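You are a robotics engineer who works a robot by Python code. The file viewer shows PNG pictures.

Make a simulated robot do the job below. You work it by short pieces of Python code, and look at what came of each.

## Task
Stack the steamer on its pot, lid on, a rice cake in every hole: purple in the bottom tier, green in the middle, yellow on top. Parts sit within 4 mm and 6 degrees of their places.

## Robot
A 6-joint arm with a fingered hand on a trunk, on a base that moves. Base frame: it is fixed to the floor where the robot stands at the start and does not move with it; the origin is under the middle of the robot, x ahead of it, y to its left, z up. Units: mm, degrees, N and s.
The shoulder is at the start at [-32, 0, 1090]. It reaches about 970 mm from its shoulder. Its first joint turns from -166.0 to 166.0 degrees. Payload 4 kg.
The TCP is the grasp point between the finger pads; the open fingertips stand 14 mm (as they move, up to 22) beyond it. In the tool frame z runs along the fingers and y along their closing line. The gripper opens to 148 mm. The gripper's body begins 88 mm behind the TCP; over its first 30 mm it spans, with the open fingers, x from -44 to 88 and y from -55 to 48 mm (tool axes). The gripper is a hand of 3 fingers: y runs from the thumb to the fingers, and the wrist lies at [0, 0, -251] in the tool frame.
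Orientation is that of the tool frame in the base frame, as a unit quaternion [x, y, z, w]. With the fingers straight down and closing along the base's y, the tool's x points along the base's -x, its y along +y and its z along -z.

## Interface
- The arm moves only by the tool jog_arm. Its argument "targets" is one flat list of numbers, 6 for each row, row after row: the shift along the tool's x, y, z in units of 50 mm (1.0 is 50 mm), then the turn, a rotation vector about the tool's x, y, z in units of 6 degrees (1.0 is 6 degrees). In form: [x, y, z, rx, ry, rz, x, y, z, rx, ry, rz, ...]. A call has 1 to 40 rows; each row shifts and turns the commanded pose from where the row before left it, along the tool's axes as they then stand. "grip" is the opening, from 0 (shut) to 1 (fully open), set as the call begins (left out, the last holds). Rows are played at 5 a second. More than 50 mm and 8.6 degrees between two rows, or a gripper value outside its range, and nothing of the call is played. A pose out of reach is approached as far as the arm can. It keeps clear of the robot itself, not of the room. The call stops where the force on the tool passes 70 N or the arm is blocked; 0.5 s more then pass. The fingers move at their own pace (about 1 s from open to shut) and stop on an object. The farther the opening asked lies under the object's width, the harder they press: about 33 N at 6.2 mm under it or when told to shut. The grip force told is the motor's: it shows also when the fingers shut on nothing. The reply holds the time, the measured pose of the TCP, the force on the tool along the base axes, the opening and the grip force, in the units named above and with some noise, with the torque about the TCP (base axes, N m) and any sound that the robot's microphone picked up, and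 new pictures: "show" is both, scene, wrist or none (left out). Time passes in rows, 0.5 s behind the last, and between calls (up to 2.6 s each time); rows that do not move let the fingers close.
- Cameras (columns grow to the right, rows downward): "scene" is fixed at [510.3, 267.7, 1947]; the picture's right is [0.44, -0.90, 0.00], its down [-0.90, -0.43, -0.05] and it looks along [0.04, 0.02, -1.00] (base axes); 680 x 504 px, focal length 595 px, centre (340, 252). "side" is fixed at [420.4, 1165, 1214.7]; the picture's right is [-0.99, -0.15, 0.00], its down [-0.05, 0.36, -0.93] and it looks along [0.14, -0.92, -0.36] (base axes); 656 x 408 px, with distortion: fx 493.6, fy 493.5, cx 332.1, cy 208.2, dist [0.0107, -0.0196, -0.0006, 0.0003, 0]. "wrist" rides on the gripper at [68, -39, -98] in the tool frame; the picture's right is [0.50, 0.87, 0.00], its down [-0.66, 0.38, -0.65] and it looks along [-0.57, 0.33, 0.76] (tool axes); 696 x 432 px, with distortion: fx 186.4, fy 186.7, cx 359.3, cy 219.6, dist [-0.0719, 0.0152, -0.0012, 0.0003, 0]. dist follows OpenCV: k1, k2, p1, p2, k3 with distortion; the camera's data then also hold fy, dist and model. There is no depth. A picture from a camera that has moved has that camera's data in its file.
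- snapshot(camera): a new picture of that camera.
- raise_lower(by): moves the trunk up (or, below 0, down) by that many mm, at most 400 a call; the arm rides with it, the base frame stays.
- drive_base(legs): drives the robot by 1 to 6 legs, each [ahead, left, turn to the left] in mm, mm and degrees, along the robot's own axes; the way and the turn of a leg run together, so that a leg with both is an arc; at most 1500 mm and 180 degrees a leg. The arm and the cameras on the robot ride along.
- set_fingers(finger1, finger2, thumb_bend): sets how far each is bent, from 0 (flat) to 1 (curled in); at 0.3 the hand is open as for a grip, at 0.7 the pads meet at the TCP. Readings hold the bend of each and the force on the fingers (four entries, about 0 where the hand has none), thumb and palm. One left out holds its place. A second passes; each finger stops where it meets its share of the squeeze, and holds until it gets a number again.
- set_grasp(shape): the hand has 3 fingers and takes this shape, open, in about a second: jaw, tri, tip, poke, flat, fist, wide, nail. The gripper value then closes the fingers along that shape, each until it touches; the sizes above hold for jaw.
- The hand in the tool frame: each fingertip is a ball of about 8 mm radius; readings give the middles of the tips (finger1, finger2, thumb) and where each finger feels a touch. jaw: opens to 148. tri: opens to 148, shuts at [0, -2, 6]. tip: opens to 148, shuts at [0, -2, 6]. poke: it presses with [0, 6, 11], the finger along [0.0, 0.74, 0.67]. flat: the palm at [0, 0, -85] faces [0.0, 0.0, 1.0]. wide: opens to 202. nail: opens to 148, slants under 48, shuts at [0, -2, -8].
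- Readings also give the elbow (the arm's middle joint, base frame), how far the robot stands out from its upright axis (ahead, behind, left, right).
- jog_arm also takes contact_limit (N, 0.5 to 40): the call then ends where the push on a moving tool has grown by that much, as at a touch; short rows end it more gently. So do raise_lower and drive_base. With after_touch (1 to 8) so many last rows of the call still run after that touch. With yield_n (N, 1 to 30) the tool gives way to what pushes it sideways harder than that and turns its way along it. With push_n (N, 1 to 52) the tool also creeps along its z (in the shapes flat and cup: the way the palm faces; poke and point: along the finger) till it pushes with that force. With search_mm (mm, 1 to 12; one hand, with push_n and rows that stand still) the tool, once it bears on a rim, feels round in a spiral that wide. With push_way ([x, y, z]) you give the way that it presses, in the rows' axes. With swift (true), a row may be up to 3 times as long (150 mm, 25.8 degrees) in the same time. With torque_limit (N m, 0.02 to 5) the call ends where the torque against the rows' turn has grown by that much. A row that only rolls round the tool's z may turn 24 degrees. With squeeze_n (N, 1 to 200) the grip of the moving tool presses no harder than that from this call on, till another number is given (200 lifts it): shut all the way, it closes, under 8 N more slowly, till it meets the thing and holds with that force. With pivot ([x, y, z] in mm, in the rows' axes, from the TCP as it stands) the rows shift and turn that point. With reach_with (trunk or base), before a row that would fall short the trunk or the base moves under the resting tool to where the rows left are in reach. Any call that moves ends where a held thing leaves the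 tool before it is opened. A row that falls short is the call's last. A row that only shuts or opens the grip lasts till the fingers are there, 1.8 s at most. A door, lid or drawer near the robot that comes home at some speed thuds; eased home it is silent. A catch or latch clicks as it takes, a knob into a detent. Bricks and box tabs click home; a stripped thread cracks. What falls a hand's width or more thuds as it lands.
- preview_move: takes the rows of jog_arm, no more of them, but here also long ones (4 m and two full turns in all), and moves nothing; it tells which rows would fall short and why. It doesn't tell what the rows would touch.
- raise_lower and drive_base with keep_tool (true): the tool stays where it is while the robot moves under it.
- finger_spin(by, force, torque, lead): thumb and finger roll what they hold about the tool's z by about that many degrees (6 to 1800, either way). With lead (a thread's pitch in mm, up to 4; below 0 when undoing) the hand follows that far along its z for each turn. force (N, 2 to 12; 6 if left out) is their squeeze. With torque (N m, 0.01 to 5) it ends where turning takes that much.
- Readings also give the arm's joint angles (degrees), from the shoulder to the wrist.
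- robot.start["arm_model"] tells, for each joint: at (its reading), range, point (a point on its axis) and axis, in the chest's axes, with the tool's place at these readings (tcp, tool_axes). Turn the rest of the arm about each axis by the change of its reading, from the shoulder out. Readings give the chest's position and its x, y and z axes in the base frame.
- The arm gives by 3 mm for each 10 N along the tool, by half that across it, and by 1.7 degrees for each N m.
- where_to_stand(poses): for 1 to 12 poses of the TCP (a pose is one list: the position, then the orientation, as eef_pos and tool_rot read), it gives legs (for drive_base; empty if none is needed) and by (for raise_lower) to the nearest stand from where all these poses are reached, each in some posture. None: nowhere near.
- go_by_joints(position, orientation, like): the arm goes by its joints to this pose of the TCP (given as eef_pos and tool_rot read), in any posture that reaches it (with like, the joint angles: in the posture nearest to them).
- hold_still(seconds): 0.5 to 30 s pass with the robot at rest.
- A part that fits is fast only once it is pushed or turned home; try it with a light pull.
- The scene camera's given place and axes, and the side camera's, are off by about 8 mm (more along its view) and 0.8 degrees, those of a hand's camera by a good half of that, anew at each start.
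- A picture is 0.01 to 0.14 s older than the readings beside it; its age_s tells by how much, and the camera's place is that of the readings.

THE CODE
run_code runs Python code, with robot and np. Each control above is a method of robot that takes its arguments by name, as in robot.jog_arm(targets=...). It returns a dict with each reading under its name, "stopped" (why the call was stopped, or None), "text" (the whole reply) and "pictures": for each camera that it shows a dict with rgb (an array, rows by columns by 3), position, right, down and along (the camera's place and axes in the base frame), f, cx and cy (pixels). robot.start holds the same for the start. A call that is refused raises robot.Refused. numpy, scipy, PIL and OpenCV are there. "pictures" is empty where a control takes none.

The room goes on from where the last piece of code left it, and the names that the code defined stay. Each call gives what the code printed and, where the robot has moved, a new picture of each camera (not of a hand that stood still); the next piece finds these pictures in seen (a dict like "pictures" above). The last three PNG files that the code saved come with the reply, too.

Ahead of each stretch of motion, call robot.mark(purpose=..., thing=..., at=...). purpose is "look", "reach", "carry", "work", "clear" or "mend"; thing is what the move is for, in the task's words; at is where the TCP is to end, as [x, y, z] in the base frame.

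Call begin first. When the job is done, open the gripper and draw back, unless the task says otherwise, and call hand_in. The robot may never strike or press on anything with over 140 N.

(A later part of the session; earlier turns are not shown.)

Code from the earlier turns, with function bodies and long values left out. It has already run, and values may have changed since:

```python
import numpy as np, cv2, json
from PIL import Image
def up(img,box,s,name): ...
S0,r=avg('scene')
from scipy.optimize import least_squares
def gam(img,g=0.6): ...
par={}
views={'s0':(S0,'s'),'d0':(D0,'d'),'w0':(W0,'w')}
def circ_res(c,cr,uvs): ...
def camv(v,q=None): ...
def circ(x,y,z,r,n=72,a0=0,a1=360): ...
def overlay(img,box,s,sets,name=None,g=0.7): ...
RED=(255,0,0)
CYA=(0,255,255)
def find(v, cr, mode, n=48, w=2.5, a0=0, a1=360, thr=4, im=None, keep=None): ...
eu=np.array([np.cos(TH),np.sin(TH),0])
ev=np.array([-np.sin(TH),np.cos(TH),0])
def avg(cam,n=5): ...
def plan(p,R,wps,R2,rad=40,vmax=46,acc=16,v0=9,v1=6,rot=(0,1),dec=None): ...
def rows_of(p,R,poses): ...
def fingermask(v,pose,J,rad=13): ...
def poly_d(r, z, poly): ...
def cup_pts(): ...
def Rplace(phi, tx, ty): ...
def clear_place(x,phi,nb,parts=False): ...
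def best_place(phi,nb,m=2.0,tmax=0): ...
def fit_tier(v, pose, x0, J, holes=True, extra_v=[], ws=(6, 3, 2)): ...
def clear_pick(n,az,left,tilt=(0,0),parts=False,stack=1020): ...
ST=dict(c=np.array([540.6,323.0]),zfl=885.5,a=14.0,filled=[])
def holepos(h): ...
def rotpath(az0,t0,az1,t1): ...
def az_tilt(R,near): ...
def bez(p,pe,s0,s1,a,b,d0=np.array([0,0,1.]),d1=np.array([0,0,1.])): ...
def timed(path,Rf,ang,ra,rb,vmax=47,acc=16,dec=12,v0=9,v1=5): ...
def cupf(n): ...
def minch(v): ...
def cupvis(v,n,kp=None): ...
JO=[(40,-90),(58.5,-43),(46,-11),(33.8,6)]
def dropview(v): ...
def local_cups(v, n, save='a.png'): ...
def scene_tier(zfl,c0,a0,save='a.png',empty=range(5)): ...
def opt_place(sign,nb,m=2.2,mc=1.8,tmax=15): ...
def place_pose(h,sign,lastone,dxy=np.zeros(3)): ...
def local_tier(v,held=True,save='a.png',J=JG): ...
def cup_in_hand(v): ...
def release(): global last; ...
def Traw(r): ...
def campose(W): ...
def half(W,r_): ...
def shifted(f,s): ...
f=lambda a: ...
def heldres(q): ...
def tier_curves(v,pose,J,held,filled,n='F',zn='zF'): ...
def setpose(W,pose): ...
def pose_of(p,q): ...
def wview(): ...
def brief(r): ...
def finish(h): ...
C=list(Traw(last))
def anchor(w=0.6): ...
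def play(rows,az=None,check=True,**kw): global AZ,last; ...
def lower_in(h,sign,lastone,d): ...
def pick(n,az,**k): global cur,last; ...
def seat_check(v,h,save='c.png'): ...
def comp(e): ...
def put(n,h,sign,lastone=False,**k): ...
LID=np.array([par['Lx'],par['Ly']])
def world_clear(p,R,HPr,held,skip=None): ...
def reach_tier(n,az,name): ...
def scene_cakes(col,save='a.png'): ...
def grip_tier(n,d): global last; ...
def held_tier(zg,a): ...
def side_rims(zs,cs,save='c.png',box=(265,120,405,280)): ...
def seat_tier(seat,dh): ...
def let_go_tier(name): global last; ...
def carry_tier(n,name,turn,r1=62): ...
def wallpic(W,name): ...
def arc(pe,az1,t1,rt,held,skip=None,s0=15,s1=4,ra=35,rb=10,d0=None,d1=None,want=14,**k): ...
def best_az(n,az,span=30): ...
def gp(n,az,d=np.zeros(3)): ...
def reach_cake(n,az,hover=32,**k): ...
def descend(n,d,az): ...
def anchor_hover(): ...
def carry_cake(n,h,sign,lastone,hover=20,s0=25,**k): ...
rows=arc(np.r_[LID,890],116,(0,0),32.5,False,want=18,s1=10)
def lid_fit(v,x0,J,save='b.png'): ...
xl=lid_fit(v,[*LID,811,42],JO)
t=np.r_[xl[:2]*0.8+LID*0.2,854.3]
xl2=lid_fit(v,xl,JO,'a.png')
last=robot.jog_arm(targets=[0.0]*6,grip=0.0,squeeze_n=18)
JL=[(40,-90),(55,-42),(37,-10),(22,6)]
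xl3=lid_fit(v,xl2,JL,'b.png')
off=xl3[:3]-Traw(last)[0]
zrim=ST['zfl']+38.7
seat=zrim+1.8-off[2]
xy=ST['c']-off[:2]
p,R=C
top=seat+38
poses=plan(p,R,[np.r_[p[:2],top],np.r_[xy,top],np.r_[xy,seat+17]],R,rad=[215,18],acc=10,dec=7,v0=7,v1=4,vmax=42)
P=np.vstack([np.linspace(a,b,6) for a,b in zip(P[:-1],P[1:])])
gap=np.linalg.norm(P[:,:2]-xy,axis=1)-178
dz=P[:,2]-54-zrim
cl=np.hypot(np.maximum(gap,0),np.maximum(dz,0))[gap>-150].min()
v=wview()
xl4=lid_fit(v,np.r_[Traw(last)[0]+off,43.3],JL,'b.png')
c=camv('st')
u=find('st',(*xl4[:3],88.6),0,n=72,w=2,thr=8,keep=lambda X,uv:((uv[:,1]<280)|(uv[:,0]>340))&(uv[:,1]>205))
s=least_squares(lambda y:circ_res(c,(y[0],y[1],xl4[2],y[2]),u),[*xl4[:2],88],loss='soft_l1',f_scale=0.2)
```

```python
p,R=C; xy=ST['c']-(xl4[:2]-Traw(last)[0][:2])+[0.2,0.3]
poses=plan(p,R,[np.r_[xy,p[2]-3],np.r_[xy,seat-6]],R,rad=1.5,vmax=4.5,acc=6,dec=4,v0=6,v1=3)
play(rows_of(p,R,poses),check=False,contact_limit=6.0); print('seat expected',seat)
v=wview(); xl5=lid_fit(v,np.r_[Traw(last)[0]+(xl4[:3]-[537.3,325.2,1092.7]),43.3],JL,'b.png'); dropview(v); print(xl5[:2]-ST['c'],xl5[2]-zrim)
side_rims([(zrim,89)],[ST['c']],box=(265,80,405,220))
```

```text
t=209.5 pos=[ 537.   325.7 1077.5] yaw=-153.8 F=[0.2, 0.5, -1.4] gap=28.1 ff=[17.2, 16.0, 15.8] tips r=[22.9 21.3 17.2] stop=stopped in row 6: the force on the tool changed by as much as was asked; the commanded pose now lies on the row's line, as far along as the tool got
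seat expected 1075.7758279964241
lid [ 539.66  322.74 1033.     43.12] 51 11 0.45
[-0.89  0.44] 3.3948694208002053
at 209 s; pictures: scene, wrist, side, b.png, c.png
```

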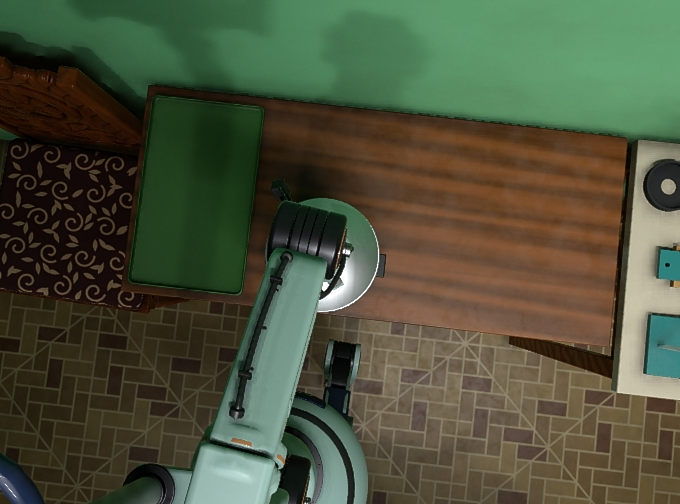

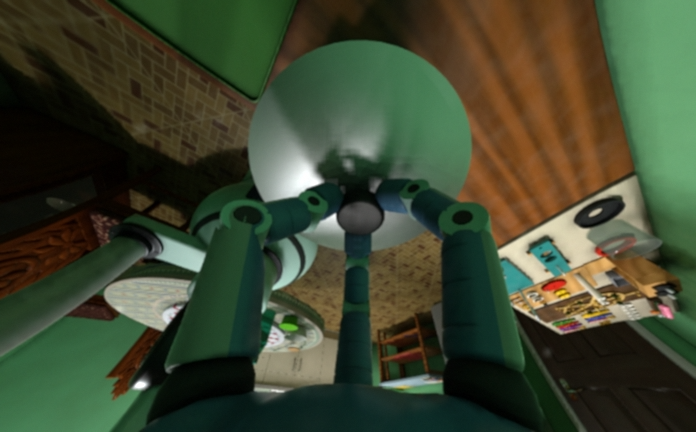

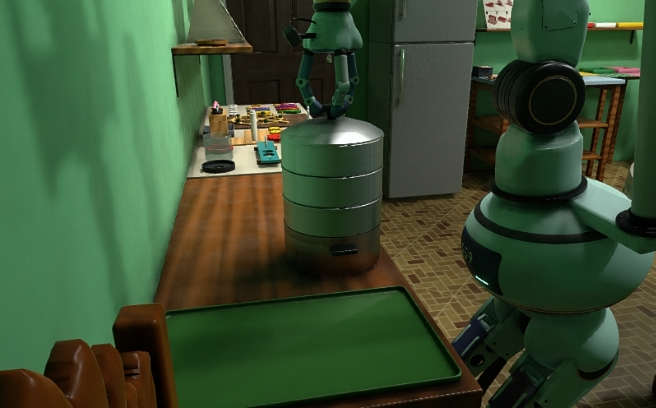

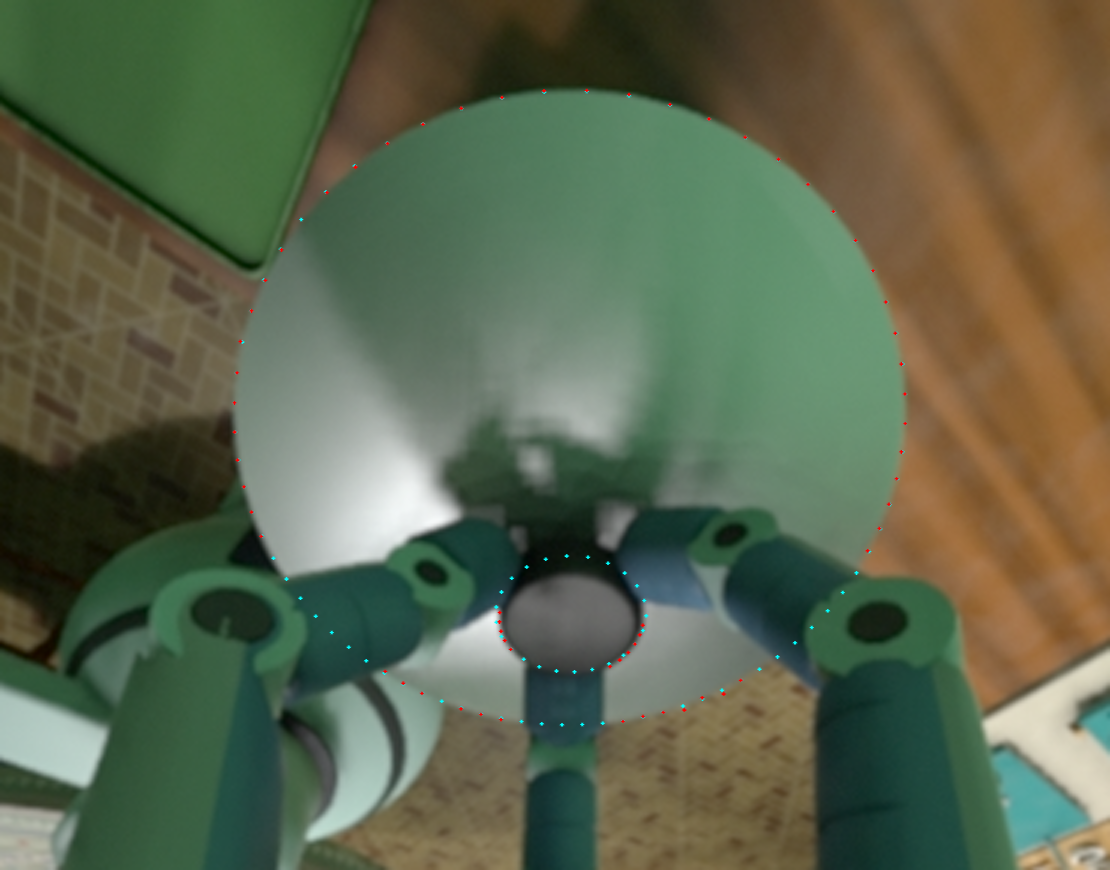

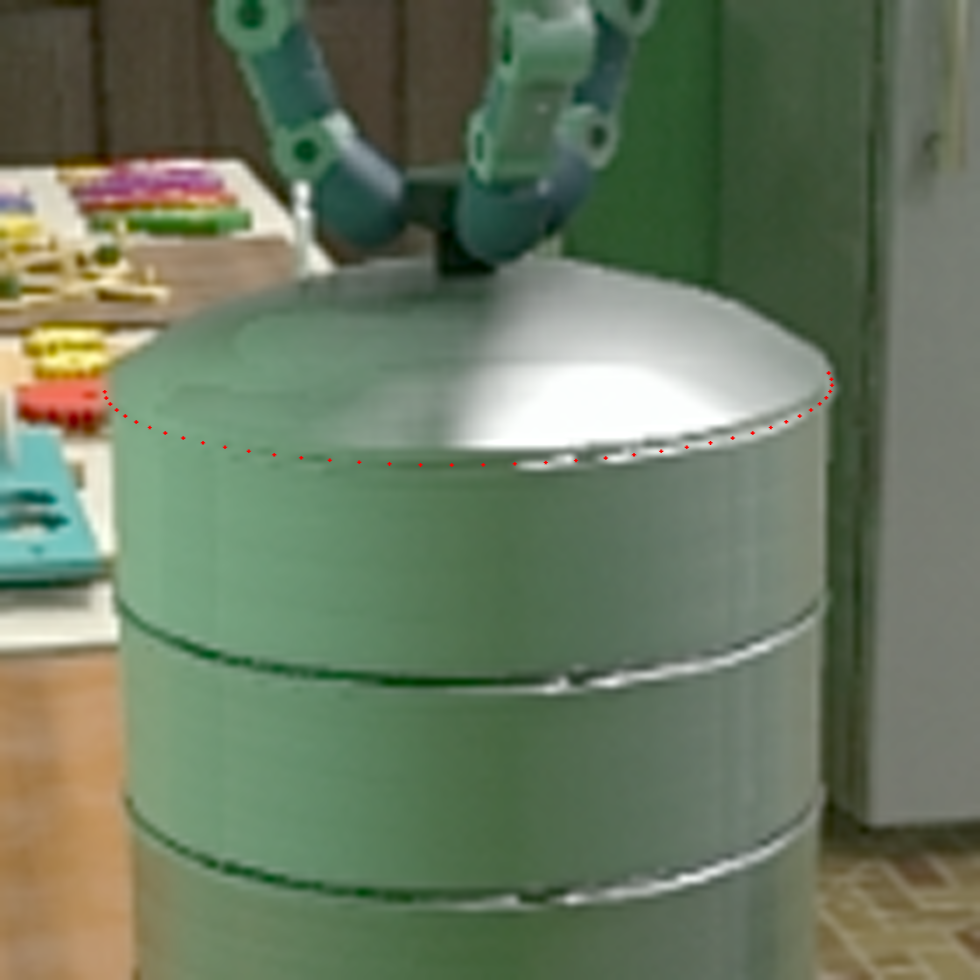

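```python
p=Traw(last)[0]; end=p-200*ev-30*eu+[0,0,75]
robot.mark(purpose='clear',thing='lid',at=[float(x) for x in end])
last=robot.jog_arm(targets=[0.0]*6,grip=56/148); brief(last); C[:]=list(Traw(last))
p,R=C
play(rows_of(p,R,plan(p,R,[p+[0,0,75],end],R,rad=50,vmax=42,acc=14,dec=12)),grip=1.0)
views['st']=(avg('scene',6),'s'); c=camv('st')
u=find('st',(*ST['c'],1032.5,88.6),0,n=90,w=2,thr=6); s=least_squares(lambda y:circ_res(c,(y[0],y[1],1032.5,y[2]),u),[*ST['c'],88],loss='soft_l1',f_scale=0.2); print('lid edge',s.x,len(u))
u2=find('st',(*ST['c'],1075,16.3),+1,n=36,w=2,thr=4); s2=least_squares(lambda y:circ_res(c,(y[0],y[1],1075,y[2]),u2),[*ST['c'],16],loss='soft_l1',f_scale=0.2); print('knob',s2.x,'pot at start',par['Px'],par['Py'])
a=overlay(views['st'][0]['rgbf'],(250,185,400,330),4,[(u,RED),(u2,RED)],None,0.8); b=overlay(S0['rgbf'],(250,185,400,330),4,[],None,0.8); Image.fromarray(np.hstack([a,b])).save('a.png'); dropview('st')
side_rims([(1032.5,88.6),(874.5,89)],[s.x[:2],[par['Px'],par['Py']]],box=(255,90,415,290))
```

```text
t=210.6 pos=[ 537.2  325.2 1076.8] yaw=-153.8 F=[0.2, 0.4, -0.4] gap=56.0 ff=[0.0, 0.1, 0.0] tips r=[36.9 35.5 35.8] stop=None
  t=212.8 pos=[ 576.8  128.2 1154. ] yaw=-153.8 F=[-0.5, -0.3, -0.2] gap=146.9 ff=[0.1, 0.0, 0.1] tips r=[82.2 82.7 82.2] stop=None
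     off [0.97 0.98 1.5 ] [0.11 0.03 0.  ]
lid edge [540.19 322.76  89.35] 90
knob [540.2  323.97  15.75] pot at start 540.927823500652 323.54819093100696
at 213 s; pictures: scene, wrist, side, a.png, c.png
```

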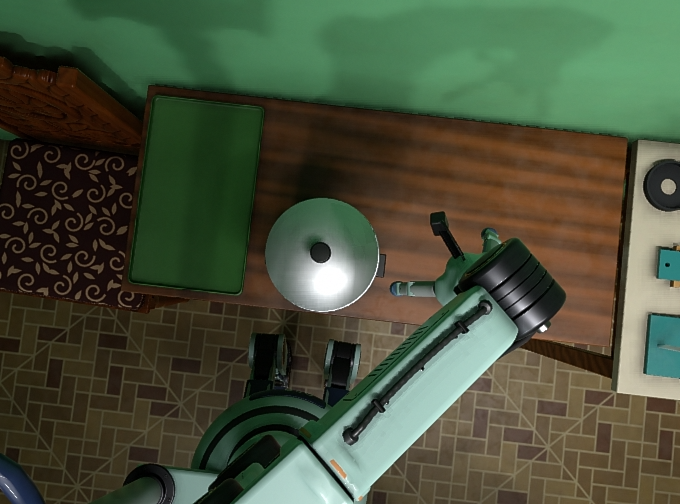

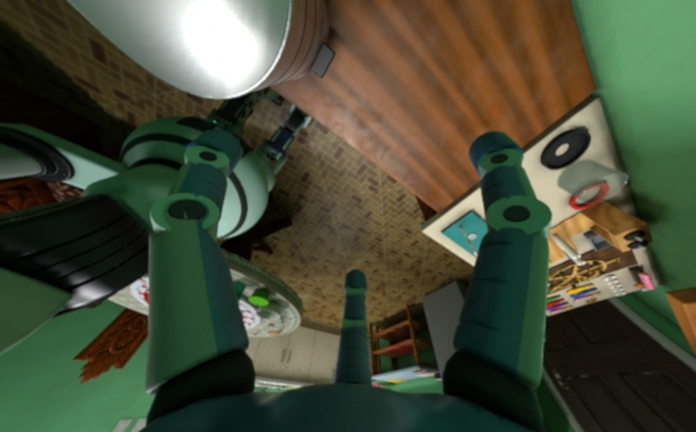

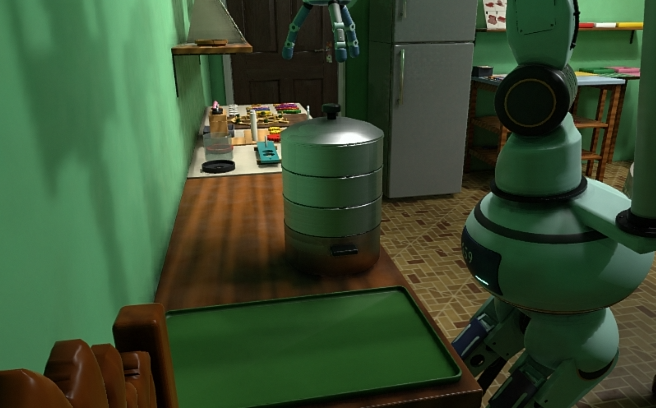

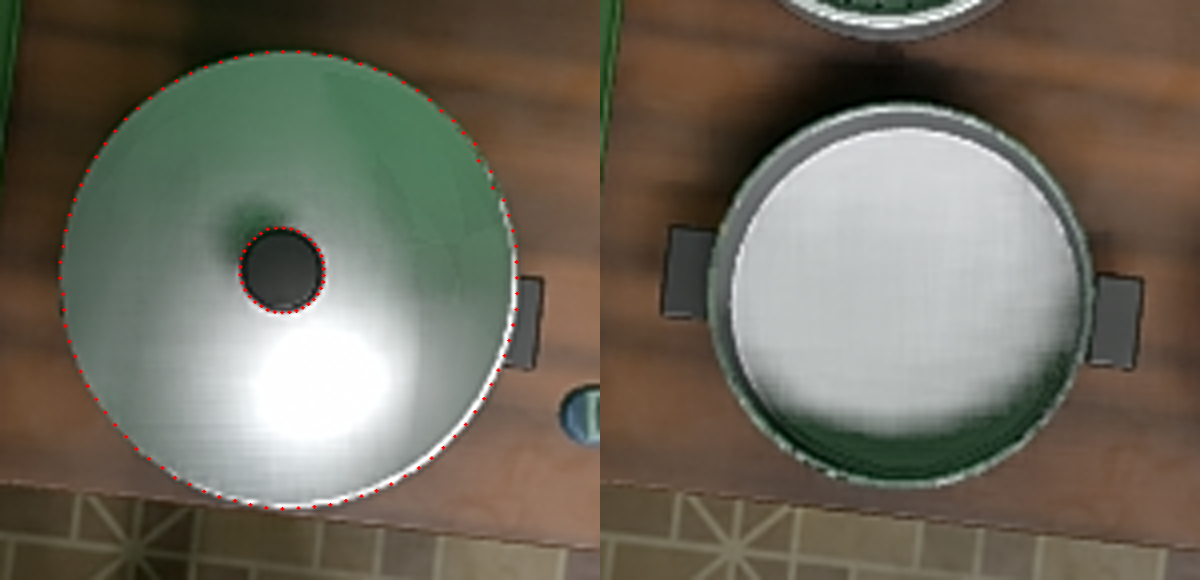

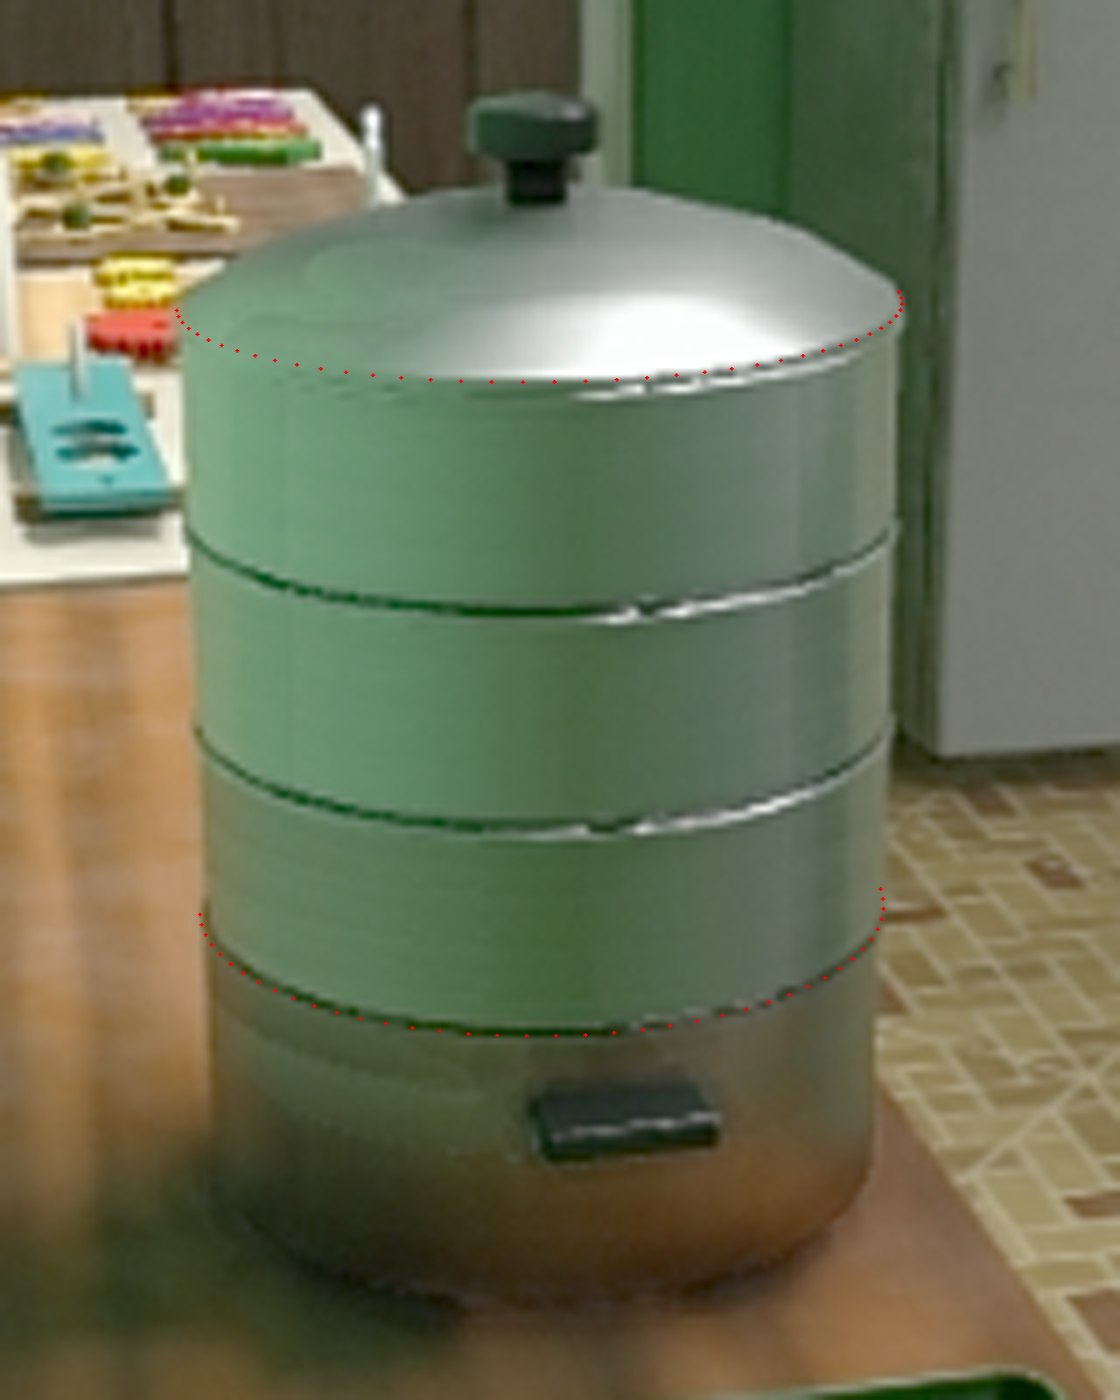

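Request:
hand_in()

```text
Handed in.
```

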